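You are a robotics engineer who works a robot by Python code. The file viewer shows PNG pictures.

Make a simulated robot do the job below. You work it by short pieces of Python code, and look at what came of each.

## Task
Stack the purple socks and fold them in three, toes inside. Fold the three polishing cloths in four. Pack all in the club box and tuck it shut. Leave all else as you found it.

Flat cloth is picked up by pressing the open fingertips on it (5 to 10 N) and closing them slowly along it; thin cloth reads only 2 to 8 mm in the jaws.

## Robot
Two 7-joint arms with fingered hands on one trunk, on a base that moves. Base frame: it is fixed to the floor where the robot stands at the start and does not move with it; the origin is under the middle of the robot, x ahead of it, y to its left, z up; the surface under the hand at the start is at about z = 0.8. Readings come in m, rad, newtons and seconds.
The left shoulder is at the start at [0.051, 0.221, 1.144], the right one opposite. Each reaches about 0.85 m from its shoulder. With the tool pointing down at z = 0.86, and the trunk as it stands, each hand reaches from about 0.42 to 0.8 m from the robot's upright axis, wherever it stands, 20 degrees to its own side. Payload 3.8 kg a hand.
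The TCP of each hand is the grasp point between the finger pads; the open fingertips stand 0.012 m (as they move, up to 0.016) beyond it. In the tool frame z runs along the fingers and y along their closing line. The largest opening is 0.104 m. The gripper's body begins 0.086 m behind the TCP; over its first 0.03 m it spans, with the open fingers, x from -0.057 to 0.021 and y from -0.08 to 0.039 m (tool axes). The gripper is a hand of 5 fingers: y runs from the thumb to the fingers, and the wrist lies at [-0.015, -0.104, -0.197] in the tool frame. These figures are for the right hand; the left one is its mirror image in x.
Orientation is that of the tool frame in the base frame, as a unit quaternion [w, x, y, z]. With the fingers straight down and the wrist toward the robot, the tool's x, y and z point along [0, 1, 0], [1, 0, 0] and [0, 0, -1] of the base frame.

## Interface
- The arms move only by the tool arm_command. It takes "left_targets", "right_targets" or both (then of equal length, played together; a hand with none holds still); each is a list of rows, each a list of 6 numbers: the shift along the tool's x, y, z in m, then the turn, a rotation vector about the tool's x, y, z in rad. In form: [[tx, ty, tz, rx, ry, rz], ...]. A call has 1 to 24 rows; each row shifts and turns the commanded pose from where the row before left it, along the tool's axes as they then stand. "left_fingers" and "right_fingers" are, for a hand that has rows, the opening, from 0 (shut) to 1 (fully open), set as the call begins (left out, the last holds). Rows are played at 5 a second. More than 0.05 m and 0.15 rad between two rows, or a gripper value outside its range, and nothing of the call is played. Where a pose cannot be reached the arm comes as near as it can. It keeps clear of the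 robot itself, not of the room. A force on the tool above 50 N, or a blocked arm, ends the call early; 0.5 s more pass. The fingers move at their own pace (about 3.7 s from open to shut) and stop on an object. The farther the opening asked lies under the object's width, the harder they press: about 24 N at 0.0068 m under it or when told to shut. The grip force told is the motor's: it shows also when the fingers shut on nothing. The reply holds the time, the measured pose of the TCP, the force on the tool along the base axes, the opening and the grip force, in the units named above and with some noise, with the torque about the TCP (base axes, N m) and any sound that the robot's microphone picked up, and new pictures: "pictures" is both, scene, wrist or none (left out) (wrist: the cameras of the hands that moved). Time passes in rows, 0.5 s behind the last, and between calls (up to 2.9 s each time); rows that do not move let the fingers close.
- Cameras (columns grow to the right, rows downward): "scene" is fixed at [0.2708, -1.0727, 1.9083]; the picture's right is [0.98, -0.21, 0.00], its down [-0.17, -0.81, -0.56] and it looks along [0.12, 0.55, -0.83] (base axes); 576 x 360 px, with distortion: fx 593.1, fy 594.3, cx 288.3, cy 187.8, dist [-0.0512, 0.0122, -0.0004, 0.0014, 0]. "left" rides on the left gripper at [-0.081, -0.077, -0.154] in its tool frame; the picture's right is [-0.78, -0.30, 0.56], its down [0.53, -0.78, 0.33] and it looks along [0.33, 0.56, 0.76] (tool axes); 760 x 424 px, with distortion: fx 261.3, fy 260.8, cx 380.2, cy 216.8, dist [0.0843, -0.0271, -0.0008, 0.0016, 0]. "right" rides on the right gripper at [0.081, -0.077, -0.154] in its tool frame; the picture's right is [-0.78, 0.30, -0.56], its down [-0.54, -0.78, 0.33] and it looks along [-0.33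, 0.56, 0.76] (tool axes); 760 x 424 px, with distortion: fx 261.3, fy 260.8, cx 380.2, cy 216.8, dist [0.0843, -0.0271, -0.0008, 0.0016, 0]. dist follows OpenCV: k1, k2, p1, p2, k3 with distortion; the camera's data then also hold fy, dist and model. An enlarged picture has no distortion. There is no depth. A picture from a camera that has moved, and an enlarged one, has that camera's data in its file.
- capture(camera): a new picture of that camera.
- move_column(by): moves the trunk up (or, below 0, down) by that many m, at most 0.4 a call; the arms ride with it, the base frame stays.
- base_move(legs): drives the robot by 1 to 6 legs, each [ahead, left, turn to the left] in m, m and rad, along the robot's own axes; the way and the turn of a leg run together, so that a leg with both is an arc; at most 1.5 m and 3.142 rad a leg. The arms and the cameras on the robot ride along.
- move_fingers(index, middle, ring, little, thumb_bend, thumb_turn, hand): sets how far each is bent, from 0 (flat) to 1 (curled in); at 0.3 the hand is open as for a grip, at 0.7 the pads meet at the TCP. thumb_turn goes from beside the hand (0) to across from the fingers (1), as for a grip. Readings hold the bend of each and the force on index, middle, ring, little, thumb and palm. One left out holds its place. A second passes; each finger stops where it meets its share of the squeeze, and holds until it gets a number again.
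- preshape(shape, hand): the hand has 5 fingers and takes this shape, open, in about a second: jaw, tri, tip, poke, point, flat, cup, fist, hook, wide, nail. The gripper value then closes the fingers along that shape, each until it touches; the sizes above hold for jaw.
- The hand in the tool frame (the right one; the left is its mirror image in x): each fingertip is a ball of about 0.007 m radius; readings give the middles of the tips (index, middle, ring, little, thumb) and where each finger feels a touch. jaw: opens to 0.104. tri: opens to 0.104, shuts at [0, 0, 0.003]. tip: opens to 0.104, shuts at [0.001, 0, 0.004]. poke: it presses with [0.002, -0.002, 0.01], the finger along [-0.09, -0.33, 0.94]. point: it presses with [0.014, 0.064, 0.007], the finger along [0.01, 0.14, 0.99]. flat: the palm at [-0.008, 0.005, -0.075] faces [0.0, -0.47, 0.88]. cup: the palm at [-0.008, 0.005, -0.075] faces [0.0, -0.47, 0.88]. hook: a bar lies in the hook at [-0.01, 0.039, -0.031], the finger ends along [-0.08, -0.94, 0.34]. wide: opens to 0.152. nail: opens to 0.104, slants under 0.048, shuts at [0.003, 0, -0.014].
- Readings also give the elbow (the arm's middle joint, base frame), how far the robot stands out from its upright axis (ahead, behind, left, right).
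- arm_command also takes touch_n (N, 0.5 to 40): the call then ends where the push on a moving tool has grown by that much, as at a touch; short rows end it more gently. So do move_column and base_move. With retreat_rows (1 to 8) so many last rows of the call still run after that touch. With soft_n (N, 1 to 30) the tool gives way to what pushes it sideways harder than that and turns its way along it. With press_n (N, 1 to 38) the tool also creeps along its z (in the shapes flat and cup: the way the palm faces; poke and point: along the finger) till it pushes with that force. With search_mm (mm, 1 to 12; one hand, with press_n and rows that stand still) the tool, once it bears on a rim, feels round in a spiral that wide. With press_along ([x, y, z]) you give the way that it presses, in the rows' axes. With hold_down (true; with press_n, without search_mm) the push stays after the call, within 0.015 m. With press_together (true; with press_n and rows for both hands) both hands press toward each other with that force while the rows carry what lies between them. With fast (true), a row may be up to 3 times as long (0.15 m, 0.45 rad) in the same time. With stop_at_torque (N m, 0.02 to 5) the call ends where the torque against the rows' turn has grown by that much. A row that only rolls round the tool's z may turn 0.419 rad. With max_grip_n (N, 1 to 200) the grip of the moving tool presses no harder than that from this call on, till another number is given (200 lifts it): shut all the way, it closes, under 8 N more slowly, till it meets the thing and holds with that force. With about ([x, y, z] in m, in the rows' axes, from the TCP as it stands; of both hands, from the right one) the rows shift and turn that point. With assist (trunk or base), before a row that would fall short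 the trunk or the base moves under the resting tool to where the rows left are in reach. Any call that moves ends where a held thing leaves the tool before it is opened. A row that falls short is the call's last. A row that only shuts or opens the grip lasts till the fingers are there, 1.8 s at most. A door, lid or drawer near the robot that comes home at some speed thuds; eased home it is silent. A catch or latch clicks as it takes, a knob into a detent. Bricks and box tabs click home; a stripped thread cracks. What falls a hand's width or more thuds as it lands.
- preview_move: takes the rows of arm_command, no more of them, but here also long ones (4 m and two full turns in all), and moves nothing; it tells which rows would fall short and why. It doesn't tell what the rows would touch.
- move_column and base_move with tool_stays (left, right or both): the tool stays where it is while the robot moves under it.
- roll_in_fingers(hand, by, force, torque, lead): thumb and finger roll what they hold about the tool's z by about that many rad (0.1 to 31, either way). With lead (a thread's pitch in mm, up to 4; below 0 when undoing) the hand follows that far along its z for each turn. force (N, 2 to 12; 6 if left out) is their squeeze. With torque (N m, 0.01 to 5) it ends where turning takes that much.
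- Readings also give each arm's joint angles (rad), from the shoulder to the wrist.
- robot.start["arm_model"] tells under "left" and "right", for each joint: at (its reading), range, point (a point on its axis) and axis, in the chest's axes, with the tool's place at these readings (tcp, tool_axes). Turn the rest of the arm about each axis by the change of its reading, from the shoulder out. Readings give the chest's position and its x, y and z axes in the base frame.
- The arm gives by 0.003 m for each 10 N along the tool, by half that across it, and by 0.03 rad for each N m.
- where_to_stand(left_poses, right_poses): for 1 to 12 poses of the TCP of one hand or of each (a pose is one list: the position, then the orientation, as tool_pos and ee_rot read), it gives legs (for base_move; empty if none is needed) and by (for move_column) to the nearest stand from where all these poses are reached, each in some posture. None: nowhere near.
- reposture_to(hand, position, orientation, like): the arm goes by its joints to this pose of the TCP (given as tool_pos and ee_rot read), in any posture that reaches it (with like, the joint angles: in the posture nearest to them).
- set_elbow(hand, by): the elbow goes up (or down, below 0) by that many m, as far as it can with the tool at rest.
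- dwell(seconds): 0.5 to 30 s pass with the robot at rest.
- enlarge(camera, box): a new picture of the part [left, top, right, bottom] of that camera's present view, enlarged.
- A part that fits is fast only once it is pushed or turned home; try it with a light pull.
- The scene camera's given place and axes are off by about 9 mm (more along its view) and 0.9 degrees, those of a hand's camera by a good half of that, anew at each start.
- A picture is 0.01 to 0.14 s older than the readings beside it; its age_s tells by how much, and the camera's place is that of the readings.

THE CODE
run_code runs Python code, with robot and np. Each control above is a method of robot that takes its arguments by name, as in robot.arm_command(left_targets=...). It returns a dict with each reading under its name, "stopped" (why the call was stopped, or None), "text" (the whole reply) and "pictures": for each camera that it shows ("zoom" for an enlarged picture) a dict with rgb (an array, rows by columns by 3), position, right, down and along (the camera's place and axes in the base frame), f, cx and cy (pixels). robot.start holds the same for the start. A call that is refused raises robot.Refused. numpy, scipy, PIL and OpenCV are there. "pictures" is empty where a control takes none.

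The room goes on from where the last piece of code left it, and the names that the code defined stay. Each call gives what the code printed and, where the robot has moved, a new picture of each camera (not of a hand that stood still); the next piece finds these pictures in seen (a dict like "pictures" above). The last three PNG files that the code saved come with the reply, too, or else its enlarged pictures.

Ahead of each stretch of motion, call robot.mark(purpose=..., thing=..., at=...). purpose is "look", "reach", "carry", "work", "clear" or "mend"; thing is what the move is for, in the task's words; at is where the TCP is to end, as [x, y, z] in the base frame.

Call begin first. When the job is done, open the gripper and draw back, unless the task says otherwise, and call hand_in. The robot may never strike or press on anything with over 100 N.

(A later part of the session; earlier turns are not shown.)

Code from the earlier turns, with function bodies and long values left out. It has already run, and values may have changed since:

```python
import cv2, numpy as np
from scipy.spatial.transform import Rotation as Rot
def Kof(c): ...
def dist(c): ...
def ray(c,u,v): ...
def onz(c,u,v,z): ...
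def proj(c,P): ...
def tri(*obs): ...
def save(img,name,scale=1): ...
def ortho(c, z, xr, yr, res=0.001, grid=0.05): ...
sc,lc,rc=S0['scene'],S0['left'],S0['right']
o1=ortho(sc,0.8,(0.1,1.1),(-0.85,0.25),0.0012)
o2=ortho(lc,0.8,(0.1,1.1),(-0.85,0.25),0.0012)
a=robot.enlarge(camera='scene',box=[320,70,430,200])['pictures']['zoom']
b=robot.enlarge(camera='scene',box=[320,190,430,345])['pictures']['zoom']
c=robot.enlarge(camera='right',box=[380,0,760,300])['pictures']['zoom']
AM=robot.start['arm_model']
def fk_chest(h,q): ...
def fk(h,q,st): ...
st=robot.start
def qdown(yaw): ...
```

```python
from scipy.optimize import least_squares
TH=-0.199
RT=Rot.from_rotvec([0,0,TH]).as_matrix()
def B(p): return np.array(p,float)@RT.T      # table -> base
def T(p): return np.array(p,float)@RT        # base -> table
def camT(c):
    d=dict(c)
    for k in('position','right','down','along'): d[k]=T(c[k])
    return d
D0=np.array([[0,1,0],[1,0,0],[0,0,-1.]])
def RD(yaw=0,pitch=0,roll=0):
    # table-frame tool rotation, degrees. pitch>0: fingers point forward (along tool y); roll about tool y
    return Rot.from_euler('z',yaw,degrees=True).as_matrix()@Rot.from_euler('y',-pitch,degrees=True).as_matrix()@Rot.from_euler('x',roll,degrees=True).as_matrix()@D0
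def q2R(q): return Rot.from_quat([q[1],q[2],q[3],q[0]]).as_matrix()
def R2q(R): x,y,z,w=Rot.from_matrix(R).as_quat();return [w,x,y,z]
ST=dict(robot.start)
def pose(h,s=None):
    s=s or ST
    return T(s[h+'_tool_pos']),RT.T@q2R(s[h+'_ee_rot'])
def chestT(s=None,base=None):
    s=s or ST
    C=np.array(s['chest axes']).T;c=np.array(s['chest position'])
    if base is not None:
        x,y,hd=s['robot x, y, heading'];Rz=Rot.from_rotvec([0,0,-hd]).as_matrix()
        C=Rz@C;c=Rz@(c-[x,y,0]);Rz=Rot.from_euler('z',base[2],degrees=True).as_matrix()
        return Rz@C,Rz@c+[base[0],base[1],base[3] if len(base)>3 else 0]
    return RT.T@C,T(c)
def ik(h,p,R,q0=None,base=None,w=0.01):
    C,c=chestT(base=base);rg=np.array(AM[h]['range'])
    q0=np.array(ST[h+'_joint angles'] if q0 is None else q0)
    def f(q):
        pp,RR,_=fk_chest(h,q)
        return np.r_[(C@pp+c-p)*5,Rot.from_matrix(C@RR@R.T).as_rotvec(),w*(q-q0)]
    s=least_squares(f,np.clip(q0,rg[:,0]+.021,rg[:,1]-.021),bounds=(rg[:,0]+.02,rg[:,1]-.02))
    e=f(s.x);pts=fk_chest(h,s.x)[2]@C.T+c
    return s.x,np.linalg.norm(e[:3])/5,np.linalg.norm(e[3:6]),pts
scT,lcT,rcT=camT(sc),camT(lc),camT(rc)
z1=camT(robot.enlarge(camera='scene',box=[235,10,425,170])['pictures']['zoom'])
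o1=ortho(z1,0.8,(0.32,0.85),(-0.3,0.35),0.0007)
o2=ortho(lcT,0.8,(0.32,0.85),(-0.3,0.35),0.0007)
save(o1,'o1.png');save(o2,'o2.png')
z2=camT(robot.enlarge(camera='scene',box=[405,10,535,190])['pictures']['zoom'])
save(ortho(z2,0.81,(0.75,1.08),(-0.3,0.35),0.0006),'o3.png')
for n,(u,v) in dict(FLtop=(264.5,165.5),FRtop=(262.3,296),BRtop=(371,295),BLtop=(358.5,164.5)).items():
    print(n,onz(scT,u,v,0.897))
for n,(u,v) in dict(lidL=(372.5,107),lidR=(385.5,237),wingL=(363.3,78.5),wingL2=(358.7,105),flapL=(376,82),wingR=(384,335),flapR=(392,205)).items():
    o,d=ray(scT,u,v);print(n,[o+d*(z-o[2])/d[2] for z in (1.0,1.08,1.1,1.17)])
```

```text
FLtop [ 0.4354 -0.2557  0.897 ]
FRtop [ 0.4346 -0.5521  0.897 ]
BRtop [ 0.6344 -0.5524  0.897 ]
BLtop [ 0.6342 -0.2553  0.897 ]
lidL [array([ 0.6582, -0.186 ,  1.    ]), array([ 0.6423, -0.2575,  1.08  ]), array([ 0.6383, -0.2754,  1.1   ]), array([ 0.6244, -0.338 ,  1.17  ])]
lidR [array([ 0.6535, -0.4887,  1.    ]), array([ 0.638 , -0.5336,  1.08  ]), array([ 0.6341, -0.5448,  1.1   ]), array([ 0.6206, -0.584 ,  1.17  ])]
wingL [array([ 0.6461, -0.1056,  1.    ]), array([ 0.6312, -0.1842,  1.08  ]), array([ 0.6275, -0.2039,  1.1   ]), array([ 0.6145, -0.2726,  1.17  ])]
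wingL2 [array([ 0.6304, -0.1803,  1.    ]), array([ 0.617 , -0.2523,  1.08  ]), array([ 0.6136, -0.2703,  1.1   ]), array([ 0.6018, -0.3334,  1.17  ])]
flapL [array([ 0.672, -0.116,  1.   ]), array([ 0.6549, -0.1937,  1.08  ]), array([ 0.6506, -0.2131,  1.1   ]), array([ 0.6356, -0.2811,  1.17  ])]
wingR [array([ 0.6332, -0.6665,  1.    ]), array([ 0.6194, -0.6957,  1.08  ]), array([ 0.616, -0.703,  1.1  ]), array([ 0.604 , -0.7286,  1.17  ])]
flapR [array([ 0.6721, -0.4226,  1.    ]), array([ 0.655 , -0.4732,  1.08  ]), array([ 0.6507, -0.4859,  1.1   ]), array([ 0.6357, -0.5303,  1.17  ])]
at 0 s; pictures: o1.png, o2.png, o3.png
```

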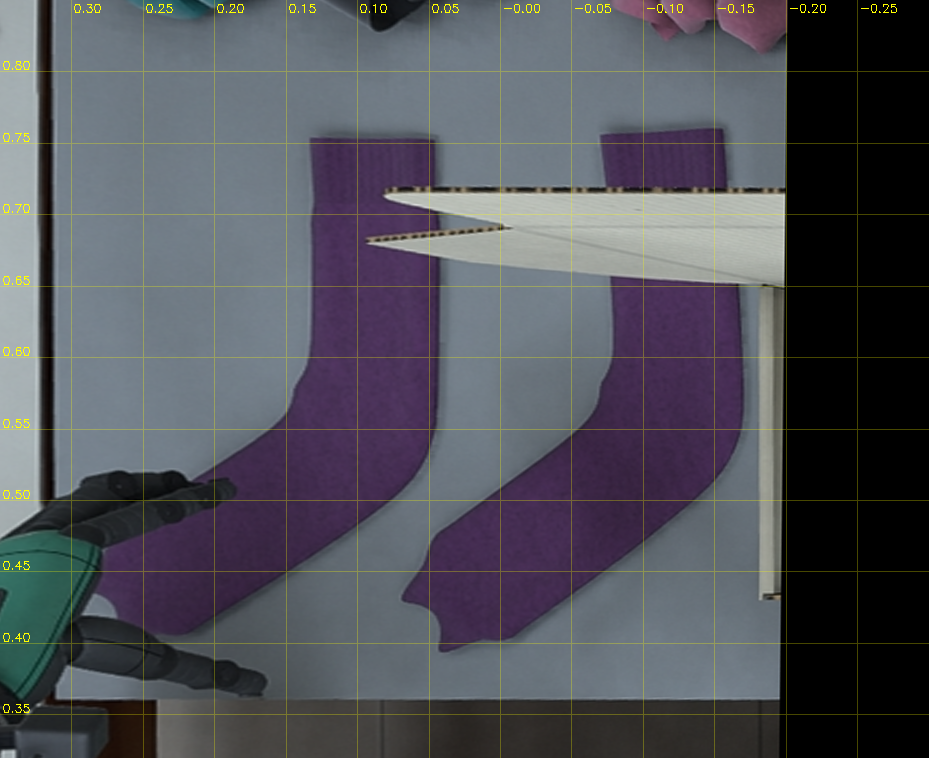

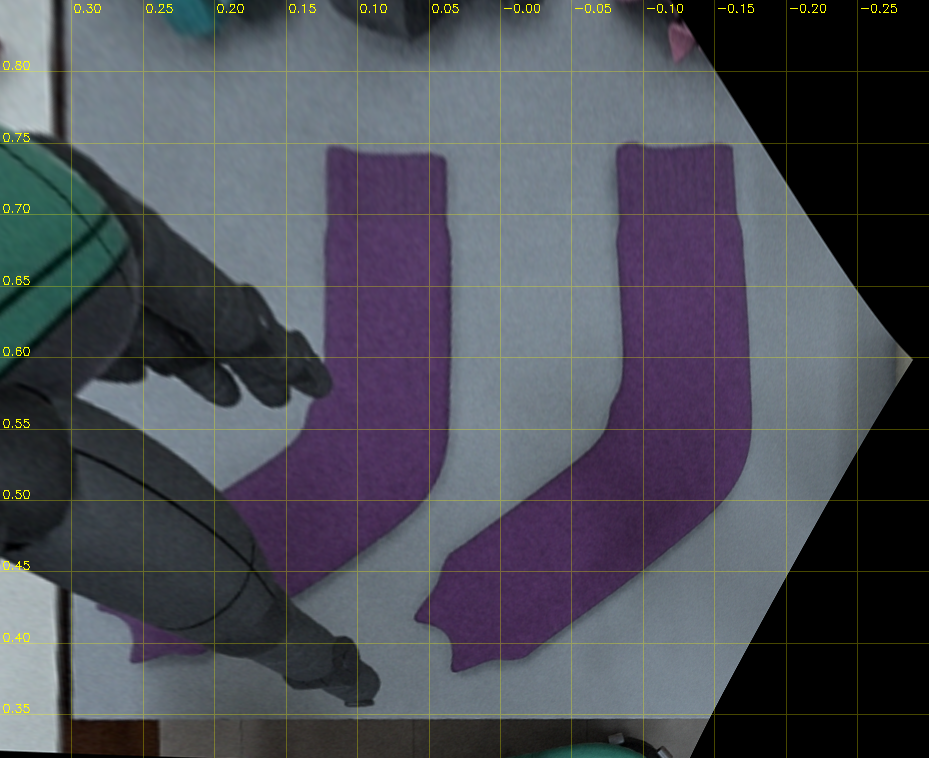

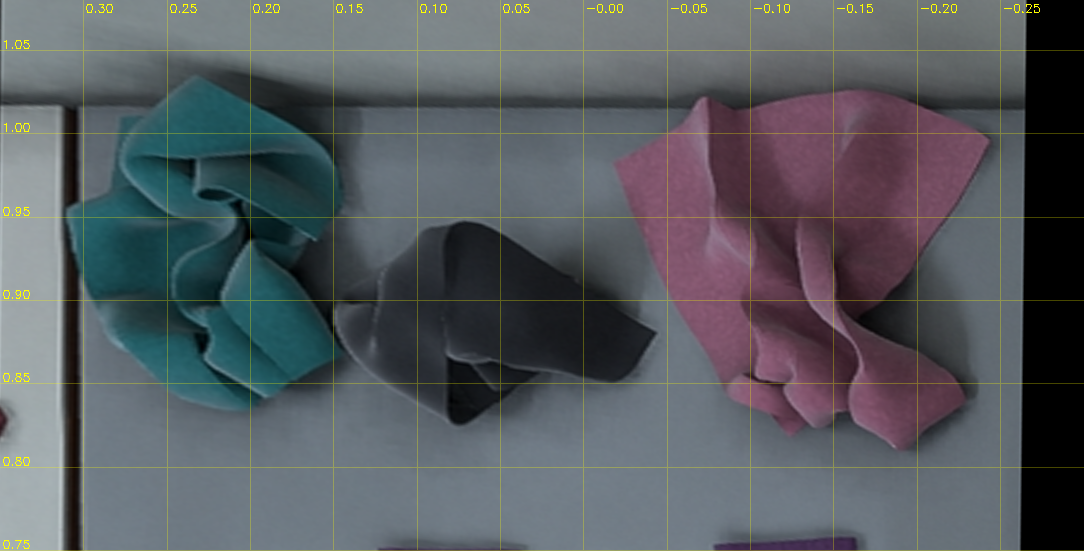

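```python
from scipy.interpolate import PchipInterpolator, CubicSpline
LOG=[]
def upd(r,quiet=False):
    global ST
    for k,v in r.items():
        if k not in('pictures','text'): ST[k]=v
    LOG.append({k:v for k,v in r.items() if k!='pictures'})
    if not quiet: show(r)
    return r
def ypr(R):
    e=Rot.from_matrix(R@D0.T).as_euler('ZYX',degrees=True);return np.array([e[0],-e[1],e[2]]).round(1)
def show(r):
    print('t',r.get('time_s'),'stopped:',r.get('stopped'))
    for h in('left','right'):
        if h+'_tool_pos' in r:
            p,R=pose(h,r);print(' ',h,p,ypr(R),'F',T(r[h+'_force']).round(1),'w',r[h+'_grip_width'],'g',r[h+'_grasp_force'],'ff',r[h+'_finger forces'])
    known=('time_s','left_','right_','trunk travel','robot x','stands out','chest ')
    for l in r['text'].split('\n'):
        if l and not l.startswith(known): print('  >',l)
def curve(h,wps,ts=None,start=None):
    p0,R0=start or pose(h)
    P=[p0];Rs=[R0]
    for p,R in wps:
        P.append(P[-1] if p is None else np.array(p,float));Rs.append(Rs[-1] if R is None else R)
    if ts is None:
        d=[max(np.linalg.norm(P[i+1]-P[i])/0.05,Rot.from_matrix(Rs[i].T@Rs[i+1]).magnitude()/0.15,1e-3) for i in range(len(P)-1)]
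        ts=np.cumsum(d)/np.sum(d)
    ts=np.r_[0,ts]
    E=np.array([Rot.from_matrix(R@D0.T).as_euler('ZYX') for R in Rs]);E=np.unwrap(E,axis=0)
    fp=PchipInterpolator(ts,np.array(P));fe=PchipInterpolator(ts,E)
    return lambda s:(fp(s),Rot.from_euler('ZYX',fe(s)).as_matrix()@D0)
def ease(n,a=0.2):
    t=np.linspace(0,1,n+1)
    if a<=0 or n<4: return t
    v=1/(1-a)
    return np.where(t<a,v*t*t/(2*a),np.where(t>1-a,1-v*(1-t)**2/(2*a),v*(t-a/2)))
def rows_of(ps):
    return [list(map(float,np.r_[ps[i][1].T@(ps[i+1][0]-ps[i][0]),Rot.from_matrix(ps[i][1].T@ps[i+1][1]).as_rotvec()])) for i in range(len(ps)-1)]
def plan(left=None,right=None,ts=None,tl=None,tr=None,step=0.045,rot=0.14,n=None,a=0.2):
    cs={}
    if left is not None: cs['left']=curve('left',left,tl if tl is not None else ts)
    if right is not None: cs['right']=curve('right',right,tr if tr is not None else ts)
    for k in range(n or 1,200):
        PS={h:[c(s) for s in ease(k,a)] for h,c in cs.items()}
        RW={h:rows_of(ps) for h,ps in PS.items()}
        if all(np.linalg.norm(np.array(r)[:,:3],axis=1).max()<=step and np.linalg.norm(np.array(r)[:,3:],axis=1).max()<=rot for r in RW.values()): break
    return RW,PS
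def prev(**kw):
    RW,PS=plan(**kw);n=len(next(iter(RW.values())))
    if n>24:
        idx=np.linspace(0,n,25).round().astype(int);RW={h:rows_of([PS[h][i] for i in idx]) for h in PS}
    r=robot.preview_move(**{h+'_targets':v for h,v in RW.items()});print(n,'rows:',r['text']);return r
PK=('left','right','ts','tl','tr','step','rot','n','a')
def go(lf=None,rf=None,hold=0,quiet=False,**kw):
    RW,PS=plan(**{k:kw.pop(k) for k in PK if k in kw})
    for h in RW: RW[h]+= [[0.]*6]*hold
    n=len(next(iter(RW.values())));m=int(np.ceil(n/24));cuts=np.linspace(0,n,m+1).round().astype(int)
    for i in range(m):
        a={h+'_targets':v[cuts[i]:cuts[i+1]] for h,v in RW.items()}
        if lf is not None:a['left_fingers']=lf
        if rf is not None:a['right_fingers']=rf
        r=upd(robot.arm_command(**a,**kw),quiet=quiet or i<m-1)
        if r['stopped']:
            if i<m-1 or quiet: show(r)
            break
    return r
def still(hands,n,lf=None,rf=None,**kw):
    a={h+'_targets':[[0.]*6]*n for h in hands}
    if lf is not None:a['left_fingers']=lf
    if rf is not None:a['right_fingers']=rf
    return upd(robot.arm_command(**a,**kw))
def mark(p,t,at): robot.mark(purpose=p,thing=t,at=[float(x) for x in B(at)])
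def ikpath(h,poses,base=None,q=None,v=True):
    out=[]
    for p,R in poses:
        q,e1,e2,pts=ik(h,np.array(p),R,q,base);out.append((q,pts))
        if v: print(h,np.array(p),ypr(R),'err %.4f %.3f'%(e1,e2),q.round(2),'elb',pts[3].round(2),'wr',pts[5].round(2))
    return out
show(ST)
Lw=[([0.64,0.08,0.865],RD(-90))]
Rw=[([0.41,-0.42,0.94],RD(12)),([0.43,-0.2,0.94],RD(20)),([0.466,0.18,0.865],RD(35))]
prev(left=Lw,right=Rw)
RW,PS=plan(left=Lw,right=Rw)
a=ikpath('left',PS['left'][::3]+[([0.64,0.08,0.81],RD(-90)),([0.64,-0.128,0.81],RD(-87))])
a=ikpath('right',PS['right'][::3]+[([0.466,0.18,0.81],RD(35)),([0.46,-0.04,0.81],RD(38))])
```

```text
t 0.0 stopped: None
  left [0.4301 0.0334 0.9374] [11.6  0.3  0.3] F [0. 0. 0.] w 0.1036 g 0.1 ff [0.0, 0.1, 0.0, 0.0, 0.1, 0.0]
  right [ 0.4147 -0.4277  0.8897] [11.  -0.4  0.1] F [0. 0. 0.] w 0.1036 g 0.0 ff [0.0, 0.0, 0.0, 0.0, 0.1, 0.0]
23 rows: left hand would fall short: row 20, 21, 22 (row 20: the arm is stretched; short by 0.006 m and 0.035 rad; the last pose is in reach with the trunk moved by -0.1 m; with assist the robot looks for a place from which the rows are in reach)
right hand would fall short: row 10 (row 10: joint 4 at its end (1 is at the shoulder); short by 0.029 m and 0.017 rad; the last pose is in reach with the trunk moved by -0.1 m; with assist the robot looks for a place from which the rows are in reach)
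left fingertips at the last pose, as now bent (base frame): [[0.626, -0.103, 0.863], [0.642, -0.108, 0.862], [0.659, -0.112, 0.866], [0.674, -0.112, 0.885], [0.655, 0.01, 0.864]]
right fingertips at the last pose, as now bent (base frame): [[0.543, 0.113, 0.862], [0.551, 0.098, 0.861], [0.557, 0.083, 0.865], [0.562, 0.068, 0.884], [0.438, 0.061, 0.863]]
left [0.4301 0.0334 0.9374] [11.6  0.3  0.3] err 0.0000 0.000 [ 1.61  0.34 -1.52  2.04  0.84 -1.7   1.63] elb [0.27 0.35 1.12] wr [0.32 0.03 1.13]
left [0.4412 0.0359 0.9336] [6.2 0.3 0.3] err 0.0000 0.000 [ 1.61  0.37 -1.52  2.03  0.84 -1.61  1.53] elb [0.27 0.36 1.12] wr [0.33 0.04 1.13]
left [0.4723 0.0428 0.9228] [-8.9  0.3  0.3] err 0.0000 0.000 [ 1.6   0.46 -1.53  1.96  0.87 -1.35  1.2 ] elb [0.25 0.38 1.11] wr [0.37 0.07 1.12]
left [0.5065 0.0504 0.911 ] [-25.4   0.2   0.2] err 0.0000 0.000 [ 1.57  0.49 -1.52  1.82  1.   -1.09  0.78] elb [0.25 0.39 1.11] wr [0.42 0.11 1.11]
left [0.5407 0.058  0.8992] [-42.    0.2   0.2] err 0.0000 0.000 [ 1.52  0.46 -1.47  1.59  1.26 -0.96  0.23] elb [0.25 0.38 1.09] wr [0.47 0.14 1.1 ]
left [0.575  0.0656 0.8874] [-58.5   0.1   0.1] err 0.0000 0.000 [ 1.46  0.35 -1.35  1.28  1.53 -1.01 -0.38] elb [0.26 0.35 1.08] wr [0.53 0.16 1.08]
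left [0.6092 0.0732 0.8756] [-75.1   0.    0. ] err 0.0000 0.000 [ 1.46  0.11 -1.24  0.78  1.71 -1.2  -0.99] elb [0.29 0.29 1.08] wr [0.6  0.18 1.07]
left [0.635  0.0789 0.8667] [-87.6   0.    0. ] err 0.0102 0.056 [ 1.54 -0.17 -1.18  0.19  1.77 -1.33 -1.48] elb [0.3  0.21 1.11] wr [0.62 0.18 1.07]
left [0.64 0.08 0.81] [-90.  -0.   0.] err 0.0188 0.102 [ 1.46 -0.17 -1.19  0.19  1.76 -1.24 -1.57] elb [0.29 0.21 1.08] wr [0.61 0.19 1.01]
left [ 0.64  -0.128  0.81 ] [-87.  -0.   0.] err 0.0416 0.198 [ 1.45 -0.38 -1.56  0.34  1.99 -0.87 -1.22] elb [0.28 0.14 1.08] wr [0.57 0.   1.01]
right [ 0.4147 -0.4277  0.8897] [11.  -0.4  0.1] err 0.0000 0.000 [-0.57  0.67  1.03  2.17  1.19 -1.35 -0.2 ] elb [ 0.01 -0.43  0.97] wr [ 0.32 -0.46  1.09]
right [ 0.4107 -0.4235  0.9324] [11.6 -0.1  0. ] err 0.0000 0.000 [-0.55  0.72  1.12  2.21  1.26 -1.44 -0.16] elb [ 0.02 -0.44  0.98] wr [ 0.31 -0.46  1.13]
right [ 0.4145 -0.3633  0.94  ] [14.5 -0.   0. ] err 0.0000 0.000 [-0.54  0.76  1.05  2.34  1.23 -1.44 -0.02] elb [ 0.03 -0.44  0.98] wr [ 0.32 -0.4   1.14]
right [ 0.4268 -0.2339  0.94  ] [18.8 -0.   0. ] err 0.0026 0.014 [-0.45  1.06  0.72  2.49  1.1  -1.35  0.41] elb [ 0.09 -0.48  1.03] wr [ 0.34 -0.28  1.14]
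right [ 0.437  -0.1247  0.9363] [22.9 -0.   0. ] err 0.0008 0.004 [-0.65  1.72  0.74  2.49  1.06 -1.05  1.  ] elb [ 0.21 -0.48  1.17] wr [ 0.35 -0.18  1.13]
right [ 0.4469 -0.0189  0.92  ] [27. -0.  0.] err 0.0000 0.000 [-0.89  2.22  0.93  2.35  0.99 -0.97  1.36] elb [ 0.31 -0.39  1.23] wr [ 0.36 -0.08  1.12]
right [0.4569 0.0861 0.8939] [31.2 -0.   0. ] err 0.0037 0.016 [-1.13  2.55  1.12  2.1   0.95 -0.98  1.42] elb [ 0.37 -0.3   1.21] wr [0.38 0.01 1.09]
right [0.4645 0.1649 0.8699] [34.4 -0.   0. ] err 0.0554 0.188 [-1.13  2.55  1.06  2.06  0.86 -0.72  1.44] elb [ 0.37 -0.3   1.2 ] wr [0.39 0.   1.07]
right [0.466 0.18  0.81 ] [35. -0.  0.] err 0.0898 0.234 [-1.13  2.55  0.92  2.05  0.68 -0.58  1.59] elb [ 0.37 -0.3   1.2 ] wr [ 0.4  -0.02  1.03]
right [ 0.46 -0.04  0.81] [38. -0.  0.] err 0.0000 0.000 [-1.01  2.29  0.65  2.2   0.61 -0.62  1.41] elb [ 0.33 -0.37  1.21] wr [ 0.39 -0.12  1.01]
at 0 s; pictures: scene
```

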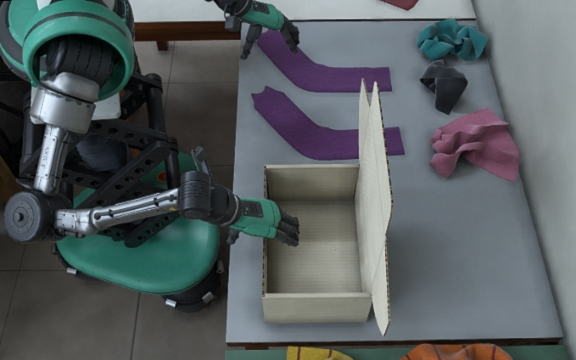

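```python
def PB(p,R): return [float(x) for x in B(p)]+[float(x) for x in R2q(RT@R)]
def wts(L=None,R=None):
    a={}
    if L:a['left_poses']=[PB(*x) for x in L]
    if R:a['right_poses']=[PB(*x) for x in R]
    r=robot.where_to_stand(**a);print(r['text'].replace('\n',' | '));return r
wts([([0.64,0.08,0.81],RD(-90)),([0.64,-0.128,0.81],RD(-87)),([0.64,-0.128,0.9],RD(-87))],[([0.466,0.18,0.81],RD(35)),([0.46,-0.04,0.81],RD(38))])
wts([([0.64,0.08,0.81],RD(-70)),([0.64,-0.128,0.81],RD(-67)),([0.64,-0.128,0.9],RD(-67))],[([0.466,0.18,0.81],RD(35)),([0.46,-0.04,0.81],RD(38))])
for base in([0.05,0.05,0,0],[0.05,0.05,-15,0],[0.07,0.05,-10,-0.05],[0.08,0.03,0,-0.05]):
    print(base)
    ikpath('left',[([0.64,0.08,0.81],RD(-90)),([0.64,-0.128,0.81],RD(-87))],base=base)
    ikpath('right',[([0.46,-0.04,0.81],RD(38)),([0.466,0.18,0.81],RD(35))],base=base,q=[1.0,0.5,1.0,1.9,-0.6,-1.3,-1.0])
```

```text
legs: [[0.15, -0.15, 0.0]] | by: 0.0
legs: [[0.15, -0.15, 0.0]] | by: 0.0
[0.05, 0.05, 0, 0]
left [0.64 0.08 0.81] [-90.  -0.   0.] err 0.0001 0.001 [ 1.2   0.29 -1.    0.96  1.51 -1.29 -1.12] elb [0.36 0.33 1.02] wr [0.65 0.18 1.01]
left [ 0.64  -0.128  0.81 ] [-87.  -0.   0.] err 0.0068 0.035 [ 1.42 -0.38 -1.13  0.2   1.57 -1.03 -1.15] elb [0.35 0.14 1.08] wr [ 0.64 -0.02  1.01]
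right [ 0.46 -0.04  0.81] [38. -0.  0.] err 0.0000 0.000 [ 0.   -0.38 -0.06  2.25  0.04 -1.62 -0.75] elb [ 0.09 -0.06  0.87] wr [ 0.39 -0.12  1.01]
right [0.466 0.18  0.81 ] [35. -0.  0.] err 0.0000 0.000 [ 0.16 -0.38 -0.63  1.84 -0.27 -1.41 -0.1 ] elb [ 0.13 -0.05  0.88] wr [0.39 0.11 1.01]
[0.05, 0.05, -15, 0]
left [0.64 0.08 0.81] [-90.  -0.   0.] err 0.0000 0.000 [ 1.05  0.75 -0.94  1.35  1.6  -1.19 -0.97] elb [0.39 0.38 1.02] wr [0.65 0.18 1.01]
left [ 0.64  -0.128  0.81 ] [-87.  -0.   0.] err 0.0000 0.000 [ 1.24  0.21 -1.08  0.94  1.4  -1.07 -0.75] elb [0.42 0.21 1.02] wr [ 0.65 -0.02  1.01]
right [ 0.46 -0.04  0.81] [38. -0.  0.] err 0.0000 0.000 [ 0.11 -0.38 -0.28  2.04  0.04 -1.6  -0.73] elb [ 0.09 -0.07  0.87] wr [ 0.39 -0.12  1.01]
right [0.466 0.18  0.81 ] [35. -0.  0.] err 0.0000 0.000 [ 0.32 -0.38 -0.86  1.62 -0.11 -1.38 -0.01] elb [ 0.14 -0.07  0.89] wr [0.39 0.11 1.01]
[0.07, 0.05, -10, -0.05]
left [0.64 0.08 0.81] [-90.  -0.   0.] err 0.0000 0.000 [ 1.14  0.69 -0.95  1.42  1.58 -1.27 -0.87] elb [0.4  0.38 0.98] wr [0.65 0.18 1.01]
left [ 0.64  -0.128  0.81 ] [-87.  -0.   0.] err 0.0000 0.000 [ 1.31  0.13 -1.1   1.    1.39 -1.14 -0.67] elb [0.43 0.22 0.99] wr [ 0.65 -0.02  1.01]
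right [ 0.46 -0.04  0.81] [38. -0.  0.] err 0.0000 0.000 [ 0.1  -0.37 -0.26  2.24  0.02 -1.77 -0.66] elb [ 0.12 -0.07  0.82] wr [ 0.39 -0.12  1.01]
right [0.466 0.18  0.81 ] [35. -0.  0.] err 0.0000 0.000 [ 0.3  -0.38 -0.84  1.82 -0.17 -1.56  0.01] elb [ 0.16 -0.06  0.84] wr [0.39 0.11 1.01]
[0.08, 0.03, 0, -0.05]
left [0.64 0.08 0.81] [-90.  -0.   0.] err 0.0001 0.000 [ 1.2   0.46 -0.98  1.27  1.55 -1.34 -0.96] elb [0.38 0.36 0.97] wr [0.65 0.18 1.01]
left [ 0.64  -0.128  0.81 ] [-87.  -0.   0.] err 0.0000 0.000 [ 1.34 -0.09 -1.11  0.82  1.4  -1.17 -0.79] elb [0.4 0.2 1. ] wr [ 0.65 -0.02  1.01]
right [ 0.46 -0.04  0.81] [38. -0.  0.] err 0.0000 0.000 [ 0.   -0.31 -0.21  2.4   0.01 -1.76 -0.58] elb [ 0.12 -0.1   0.82] wr [ 0.39 -0.12  1.01]
right [0.466 0.18  0.81 ] [35. -0.  0.] err 0.0000 0.000 [ 0.21 -0.38 -0.76  1.92 -0.3  -1.57  0.02] elb [ 0.17 -0.06  0.83] wr [0.39 0.11 1.01]
at 0 s; pictures: scene
```

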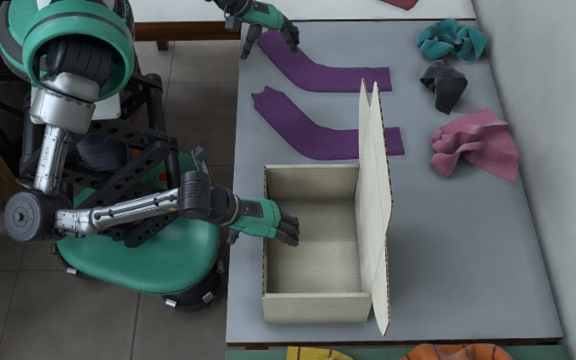

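```python
a=robot.enlarge(camera='scene',box=[30,0,300,330])['pictures']['zoom']
b=robot.enlarge(camera='right',box=[0,240,520,424])['pictures']['zoom']
c=robot.enlarge(camera='left',box=[200,300,760,424])['pictures']['zoom']
save(a['rgb'],'a.png',2.2);save(b['rgb'],'b.png',1.5)
save(ortho(sc,0.15,(-0.45,0.5),(-0.5,0.7),0.0015,0.1),'c.png')
print('leg foot rc',onz(rcT,247,352,0),onz(rcT,270,368,0),onz(rcT,452,368,0.78))
print('white table leg',onz(scT,162,50,0))
print('base rc',onz(rc,45,350,0.2),onz(rc,82,340,0.08),'lc',onz(lc,640,401,0.2),onz(lc,690,392,0.08))
```

```text
leg foot rc [ 0.3713 -0.5456  0.    ] [ 0.3706 -0.6388  0.    ] [ 0.4392 -0.6219  0.78  ]
white table leg [-0.0861  1.0713  0.    ]
base rc [ 0.1488 -0.2332  0.2   ] [ 0.1719 -0.2491  0.08  ] lc [ 0.2171 -0.1499  0.2   ] [ 0.1915 -0.2494  0.08  ]
at 0 s; pictures: a.png, b.png, c.png
```

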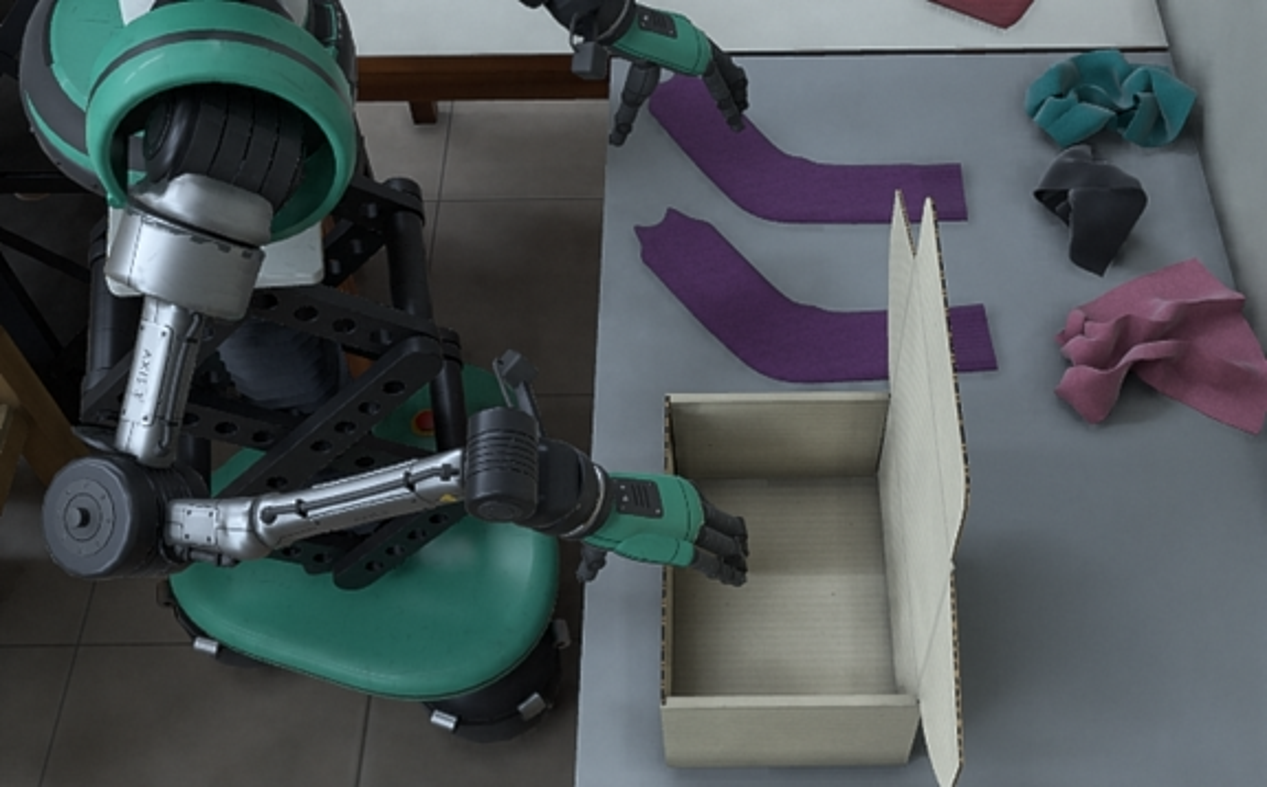

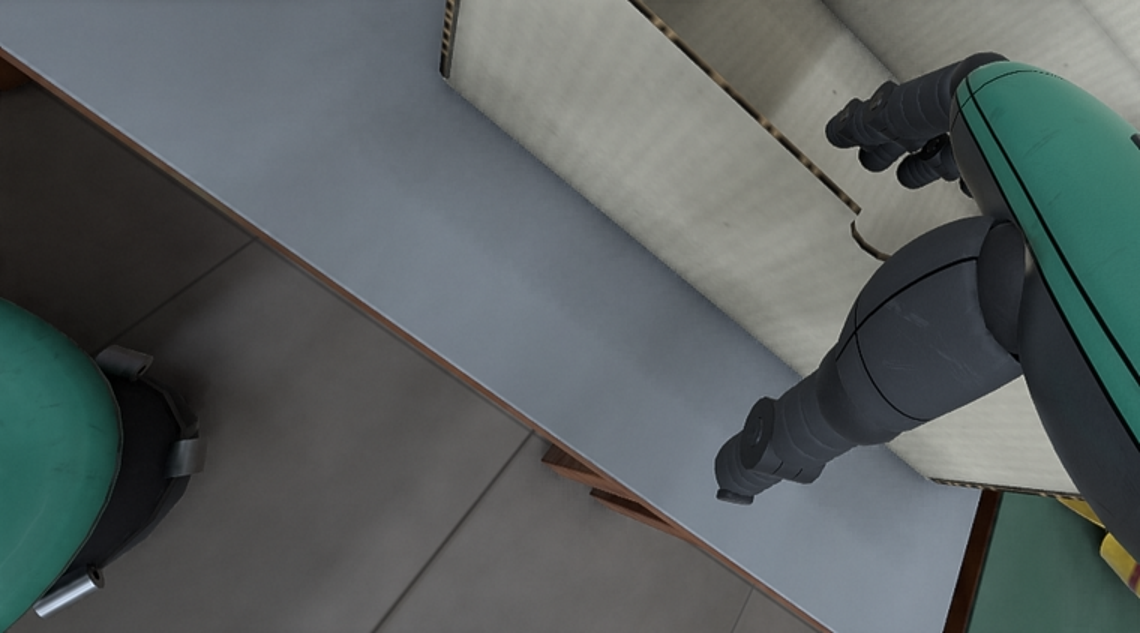

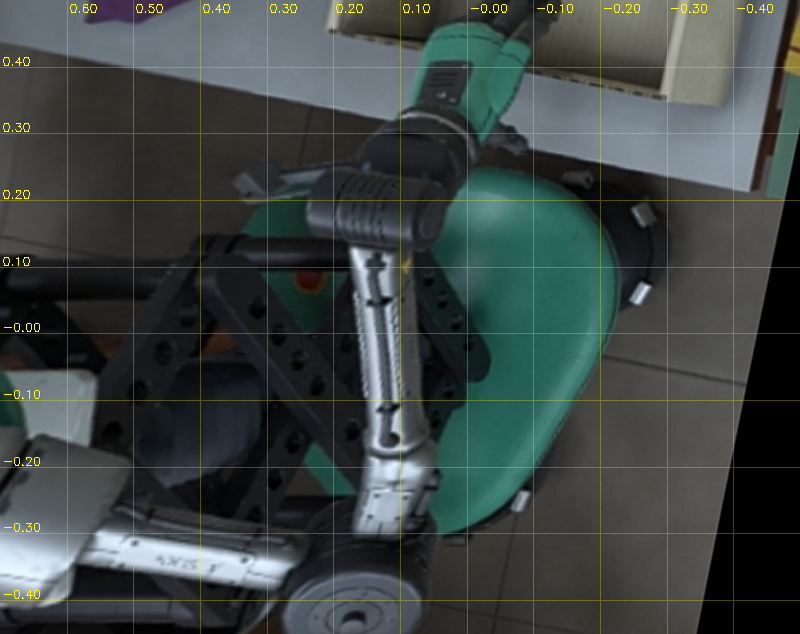

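```python
mark('reach','purple socks',[0.41,-0.42,0.945])
r=go(right=[([0.41,-0.42,0.945],RD(14))])
mark('reach','purple socks',[0.38,-0.55,0.945])
r=upd(robot.base_move(legs=[[0.098,-0.04,-0.286]]))
print(ST['robot x, y, heading'],T(ST['robot x, y, heading'][:2]+[0]),np.degrees(ST['robot x, y, heading'][2]-TH),ST['stands out'])
```

```text
t 0.9 stopped: None
  left [0.4302 0.0333 0.9369] [11.6  0.3  0.3] F [0.1 0.  0. ] w 0.1036 g 0.1 ff [0.0, 0.0, 0.0, 0.0, 0.0, 0.1]
  right [ 0.4094 -0.4202  0.9446] [14.   0.1 -0.1] F [ 0.1  0.  -0.1] w 0.1036 g 0.0 ff [0.0, 0.0, 0.0, 0.0, 0.0, 0.0]
  > right joints allow a turn about the tool's z of: [1.745, -2.094]
t 2.7 stopped: None
  left [ 0.5239 -0.1232  0.9366] [-4.6  0.3  0.5] F [ 0.1 -0.1  0.2] w 0.1036 g 0.1 ff [0.0, 0.0, 0.1, 0.0, 0.1, 0.0]
  right [ 0.3772 -0.553   0.944 ] [-2.2 -0.   0. ] F [-0.1 -0.2 -0.2] w 0.1036 g 0.1 ff [0.0, 0.1, 0.0, 0.1, 0.0, 0.1]
[0.0951, -0.055, -0.285] [ 0.1041 -0.0351  0.    ] -4.927437038125078 [0.5, 0.38, 0.35, 0.56]
at 3 s; pictures: scene, right, left
```

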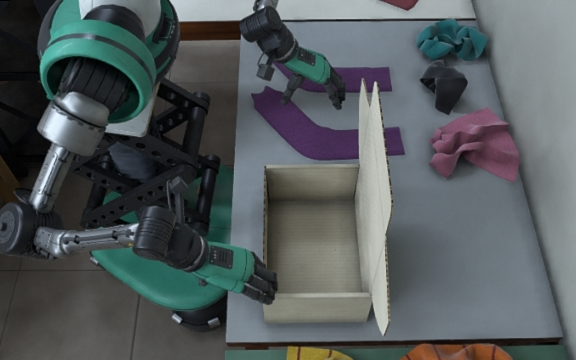

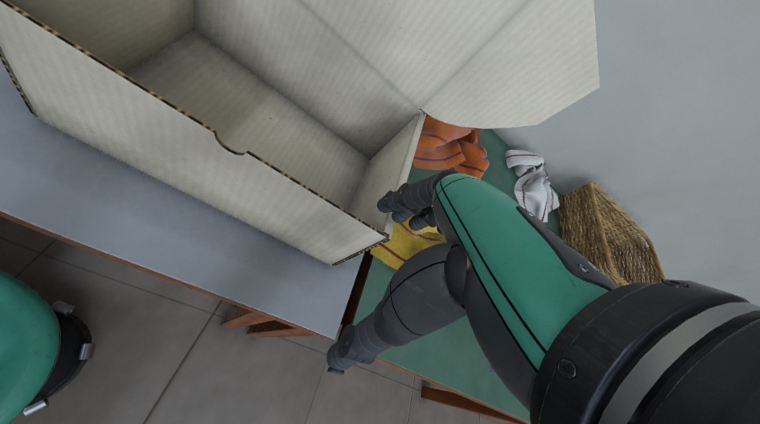

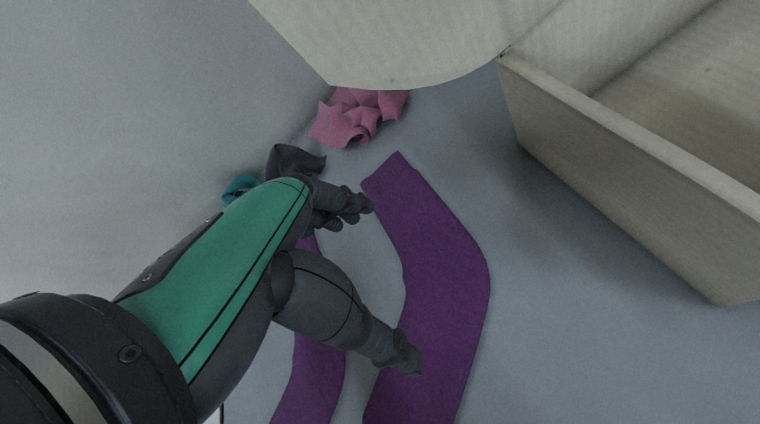

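```python
V={}
def keep(n):
    V[n]={k:camT(v) for k,v in seen.items()};return V[n]
V[0]=dict(scene=scT,left=lcT,right=rcT)
keep(1)
Lw=[([0.64,0.08,0.86],RD(-90))]
Rw=[([0.44,-0.35,0.945],RD(10)),([0.47,-0.1,0.92],RD(25)),([0.466,0.18,0.86],RD(35))]
prev(left=Lw,right=Rw)
Rw=[([0.46,-0.4,0.945],RD(5)),([0.52,-0.2,0.935],RD(15)),([0.52,0.0,0.9],RD(28)),([0.466,0.18,0.86],RD(35))]
prev(left=Lw,right=Rw)
save(V[1]['right']['rgb'],'a.png',2);save(V[1]['left']['rgb'],'b.png',2)
```

```text
22 rows: right hand would fall short: row 7, 8, 9, 10, 11, 13 (row 7: joint 4 at its end (1 is at the shoulder); short by 0.022 m and 0.017 rad; another posture of the arm reaches the last pose; with assist the robot looks for a place from which the rows are in reach)
left fingertips at the last pose, as now bent (base frame): [[0.625, -0.103, 0.857], [0.642, -0.107, 0.856], [0.658, -0.112, 0.86], [0.673, -0.111, 0.879], [0.654, 0.011, 0.858]]
right fingertips at the last pose, as now bent (base frame): [[0.542, 0.114, 0.857], [0.55, 0.099, 0.856], [0.557, 0.083, 0.86], [0.561, 0.069, 0.879], [0.437, 0.062, 0.858]]
23 rows: every row is in reach
left fingertips at the last pose, as now bent (base frame): [[0.625, -0.103, 0.857], [0.642, -0.107, 0.856], [0.658, -0.112, 0.86], [0.673, -0.112, 0.879], [0.654, 0.01, 0.858]]
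right fingertips at the last pose, as now bent (base frame): [[0.542, 0.114, 0.858], [0.55, 0.099, 0.857], [0.557, 0.083, 0.861], [0.561, 0.069, 0.88], [0.438, 0.062, 0.859]]
at 3 s; pictures: scene, a.png, b.png
```

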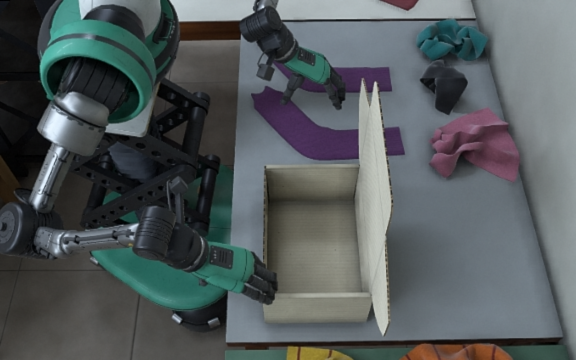

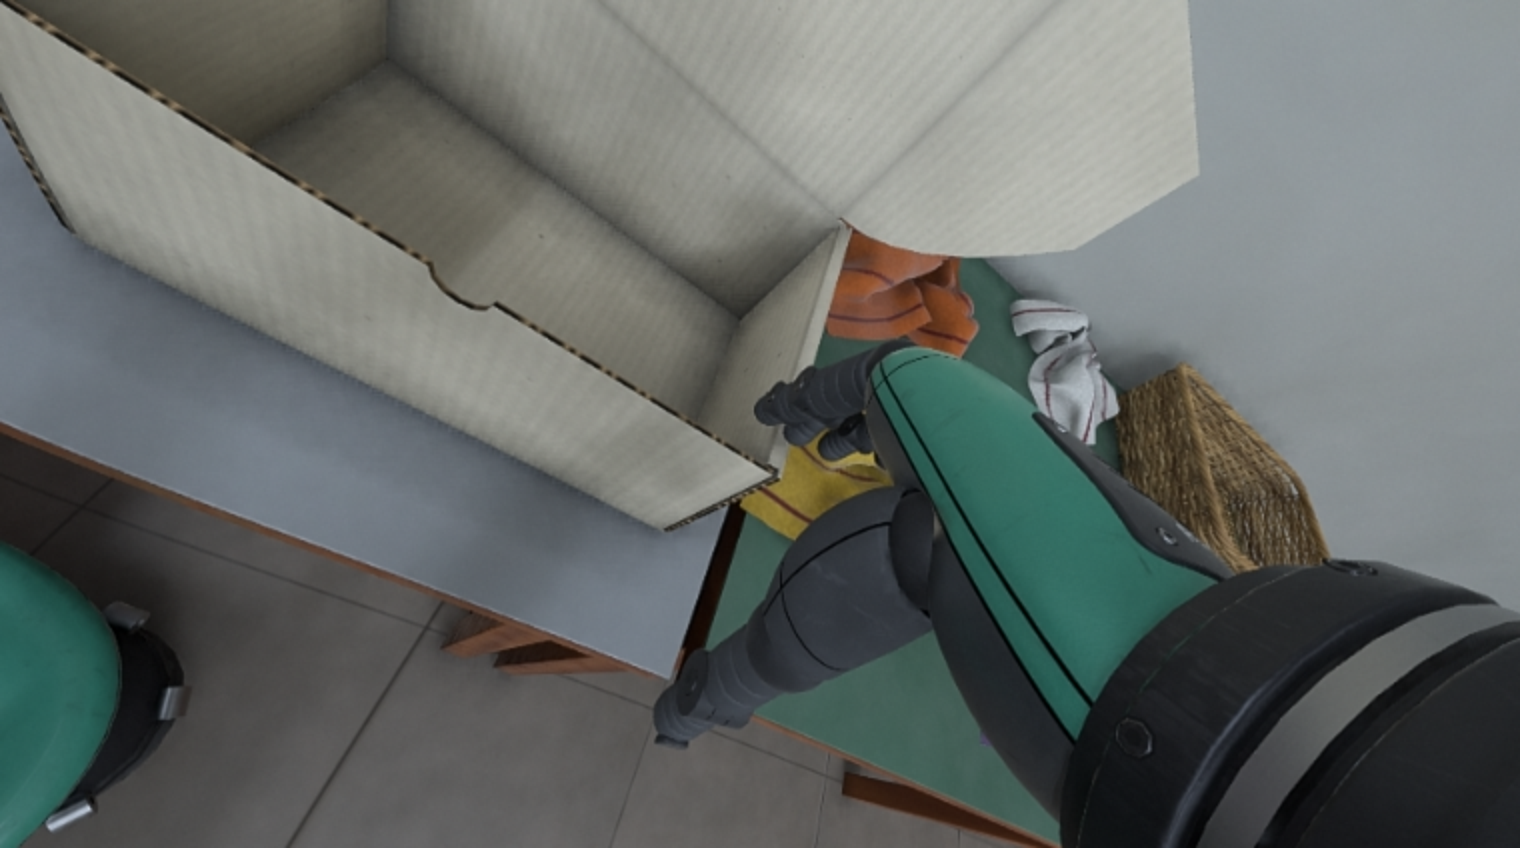

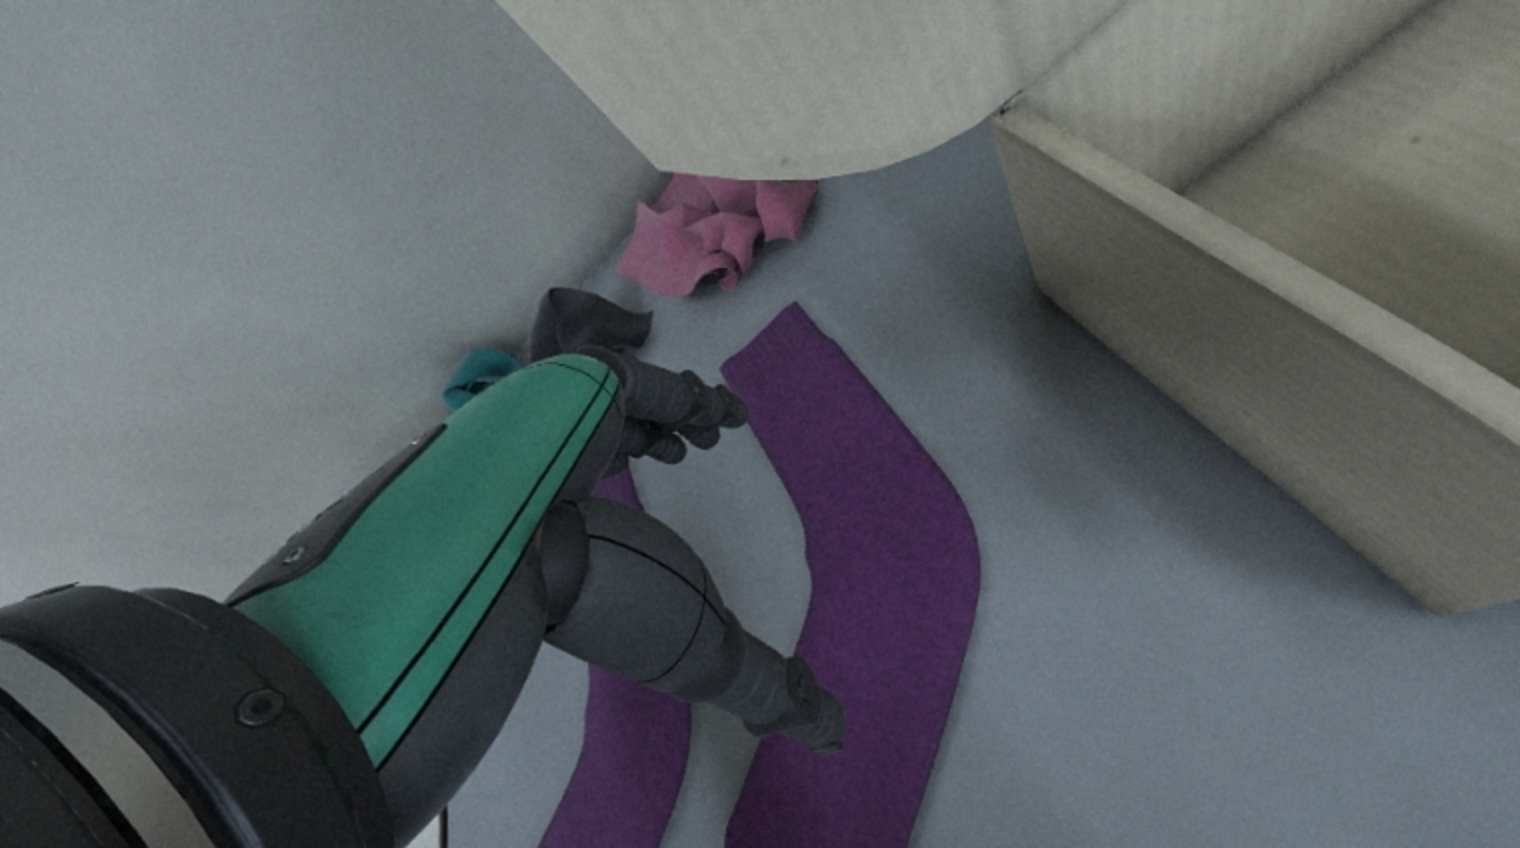

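```python
b=robot.enlarge(camera='right',box=[430,330,560,410])['pictures']['zoom']
save(b['rgb'],'a.png',1.3)
P=onz(V[1]['right'],492,371,0.8);print(P)
def camAt(h,p,R):
    c=dict(V[1][h]);p0,R0=pose(h)
    M=R@R0.T
    c['position']=p+M@(c['position']-p0)
    for k in('right','down','along'):c[k]=M@c[k]
    return c
RW,PS=plan(left=Lw,right=Rw)
for i,(p,R) in enumerate(PS['right']):
    if i%2==0: print(i,p,proj(camAt('right',p,R),P))
# box measures
r0,r1,l1=V[0]['right'],V[1]['right'],V[1]['left']
print('notch L',tri((r0,390,241),(r1,215,131.5)))
print('FL bottom',tri((r0,202,180),(r1,36,117)),onz(r1,36,117,0.8),onz(l1,723,307,0.8))
print('FR bottom',onz(r1,333,265,0.8),tri((r0,427,364),(r1,333,265)))
print('inner BL bottom',tri((r0,333,101),(r1,194,29)))
print('hinge R',tri((r0,545,206),(r1,419,110)))
print('wing R corner',tri((r0,700,251),(r1,537,124.5)))
print('hinge L',tri((r0,383,9),(l1,505,50)))
print('BL bottom',onz(l1,519,145,0.8))
print('cuffs',tri((l1,398,151),(lcT,532,13)),tri((l1,360,184),(lcT,471,55)))
```

```text
[ 0.3838 -0.8678  0.8   ]
0 [ 0.3772 -0.553   0.944 ] [[491.9958 370.99  ]]
2 [ 0.3874 -0.5374  0.9443] [[498.5189 385.1704]]
4 [ 0.4164 -0.4898  0.9448] [[518.524  429.9694]]
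6 [ 0.4534 -0.4159  0.945 ] [[549.0746 502.1888]]
8 [ 0.4857 -0.3373  0.9437] [[578.4423 579.9448]]
10 [ 0.5131 -0.2558  0.9391] [[593.2572 637.4086]]
12 [ 0.52   -0.1734  0.9323] [[550.2096 569.4668]]
14 [ 0.52   -0.0895  0.9184] [[ 148.8781 -328.4858]]
16 [ 0.52   -0.0064  0.9013] [[-2592.8594 -7330.6715]]
18 [0.5084 0.0741 0.8846] [[-15300.6247 -40816.5937]]
20 [0.4831 0.142  0.8692] [[ -50060.3672 -129491.8018]]
22 [0.4679 0.1758 0.861 ] [[ -83456.5022 -211124.3584]]
notch L (array([ 0.4201, -0.4147,  0.9124]), [0.0006, 0.0006])
FL bottom (array([ 0.4171, -0.2842,  0.7935]), [0.0, 0.0]) [ 0.4147 -0.2881  0.8   ] [ 0.4237 -0.2791  0.8   ]
FR bottom [ 0.4154 -0.5671  0.8   ] (array([ 0.4149, -0.5667,  0.8012]), [0.0, 0.0])
inner BL bottom (array([ 0.6059, -0.2938,  0.7948]), [0.0005, 0.0005])
hinge R (array([ 0.6061, -0.5579,  0.9151]), [0.0002, 0.0002])
wing R corner (array([ 0.6076, -0.669 ,  0.9966]), [0.0007, 0.0007])
hinge L (array([ 0.6275, -0.2872,  0.911 ]), [0.0053, 0.0053])
BL bottom [ 0.6219 -0.276   0.8   ]
cuffs (array([ 0.7432, -0.1613,  0.8026]), [0.0002, 0.0002]) (array([ 0.7393, -0.082 ,  0.8064]), [0.0004, 0.0004])
at 3 s; pictures: a.png
```

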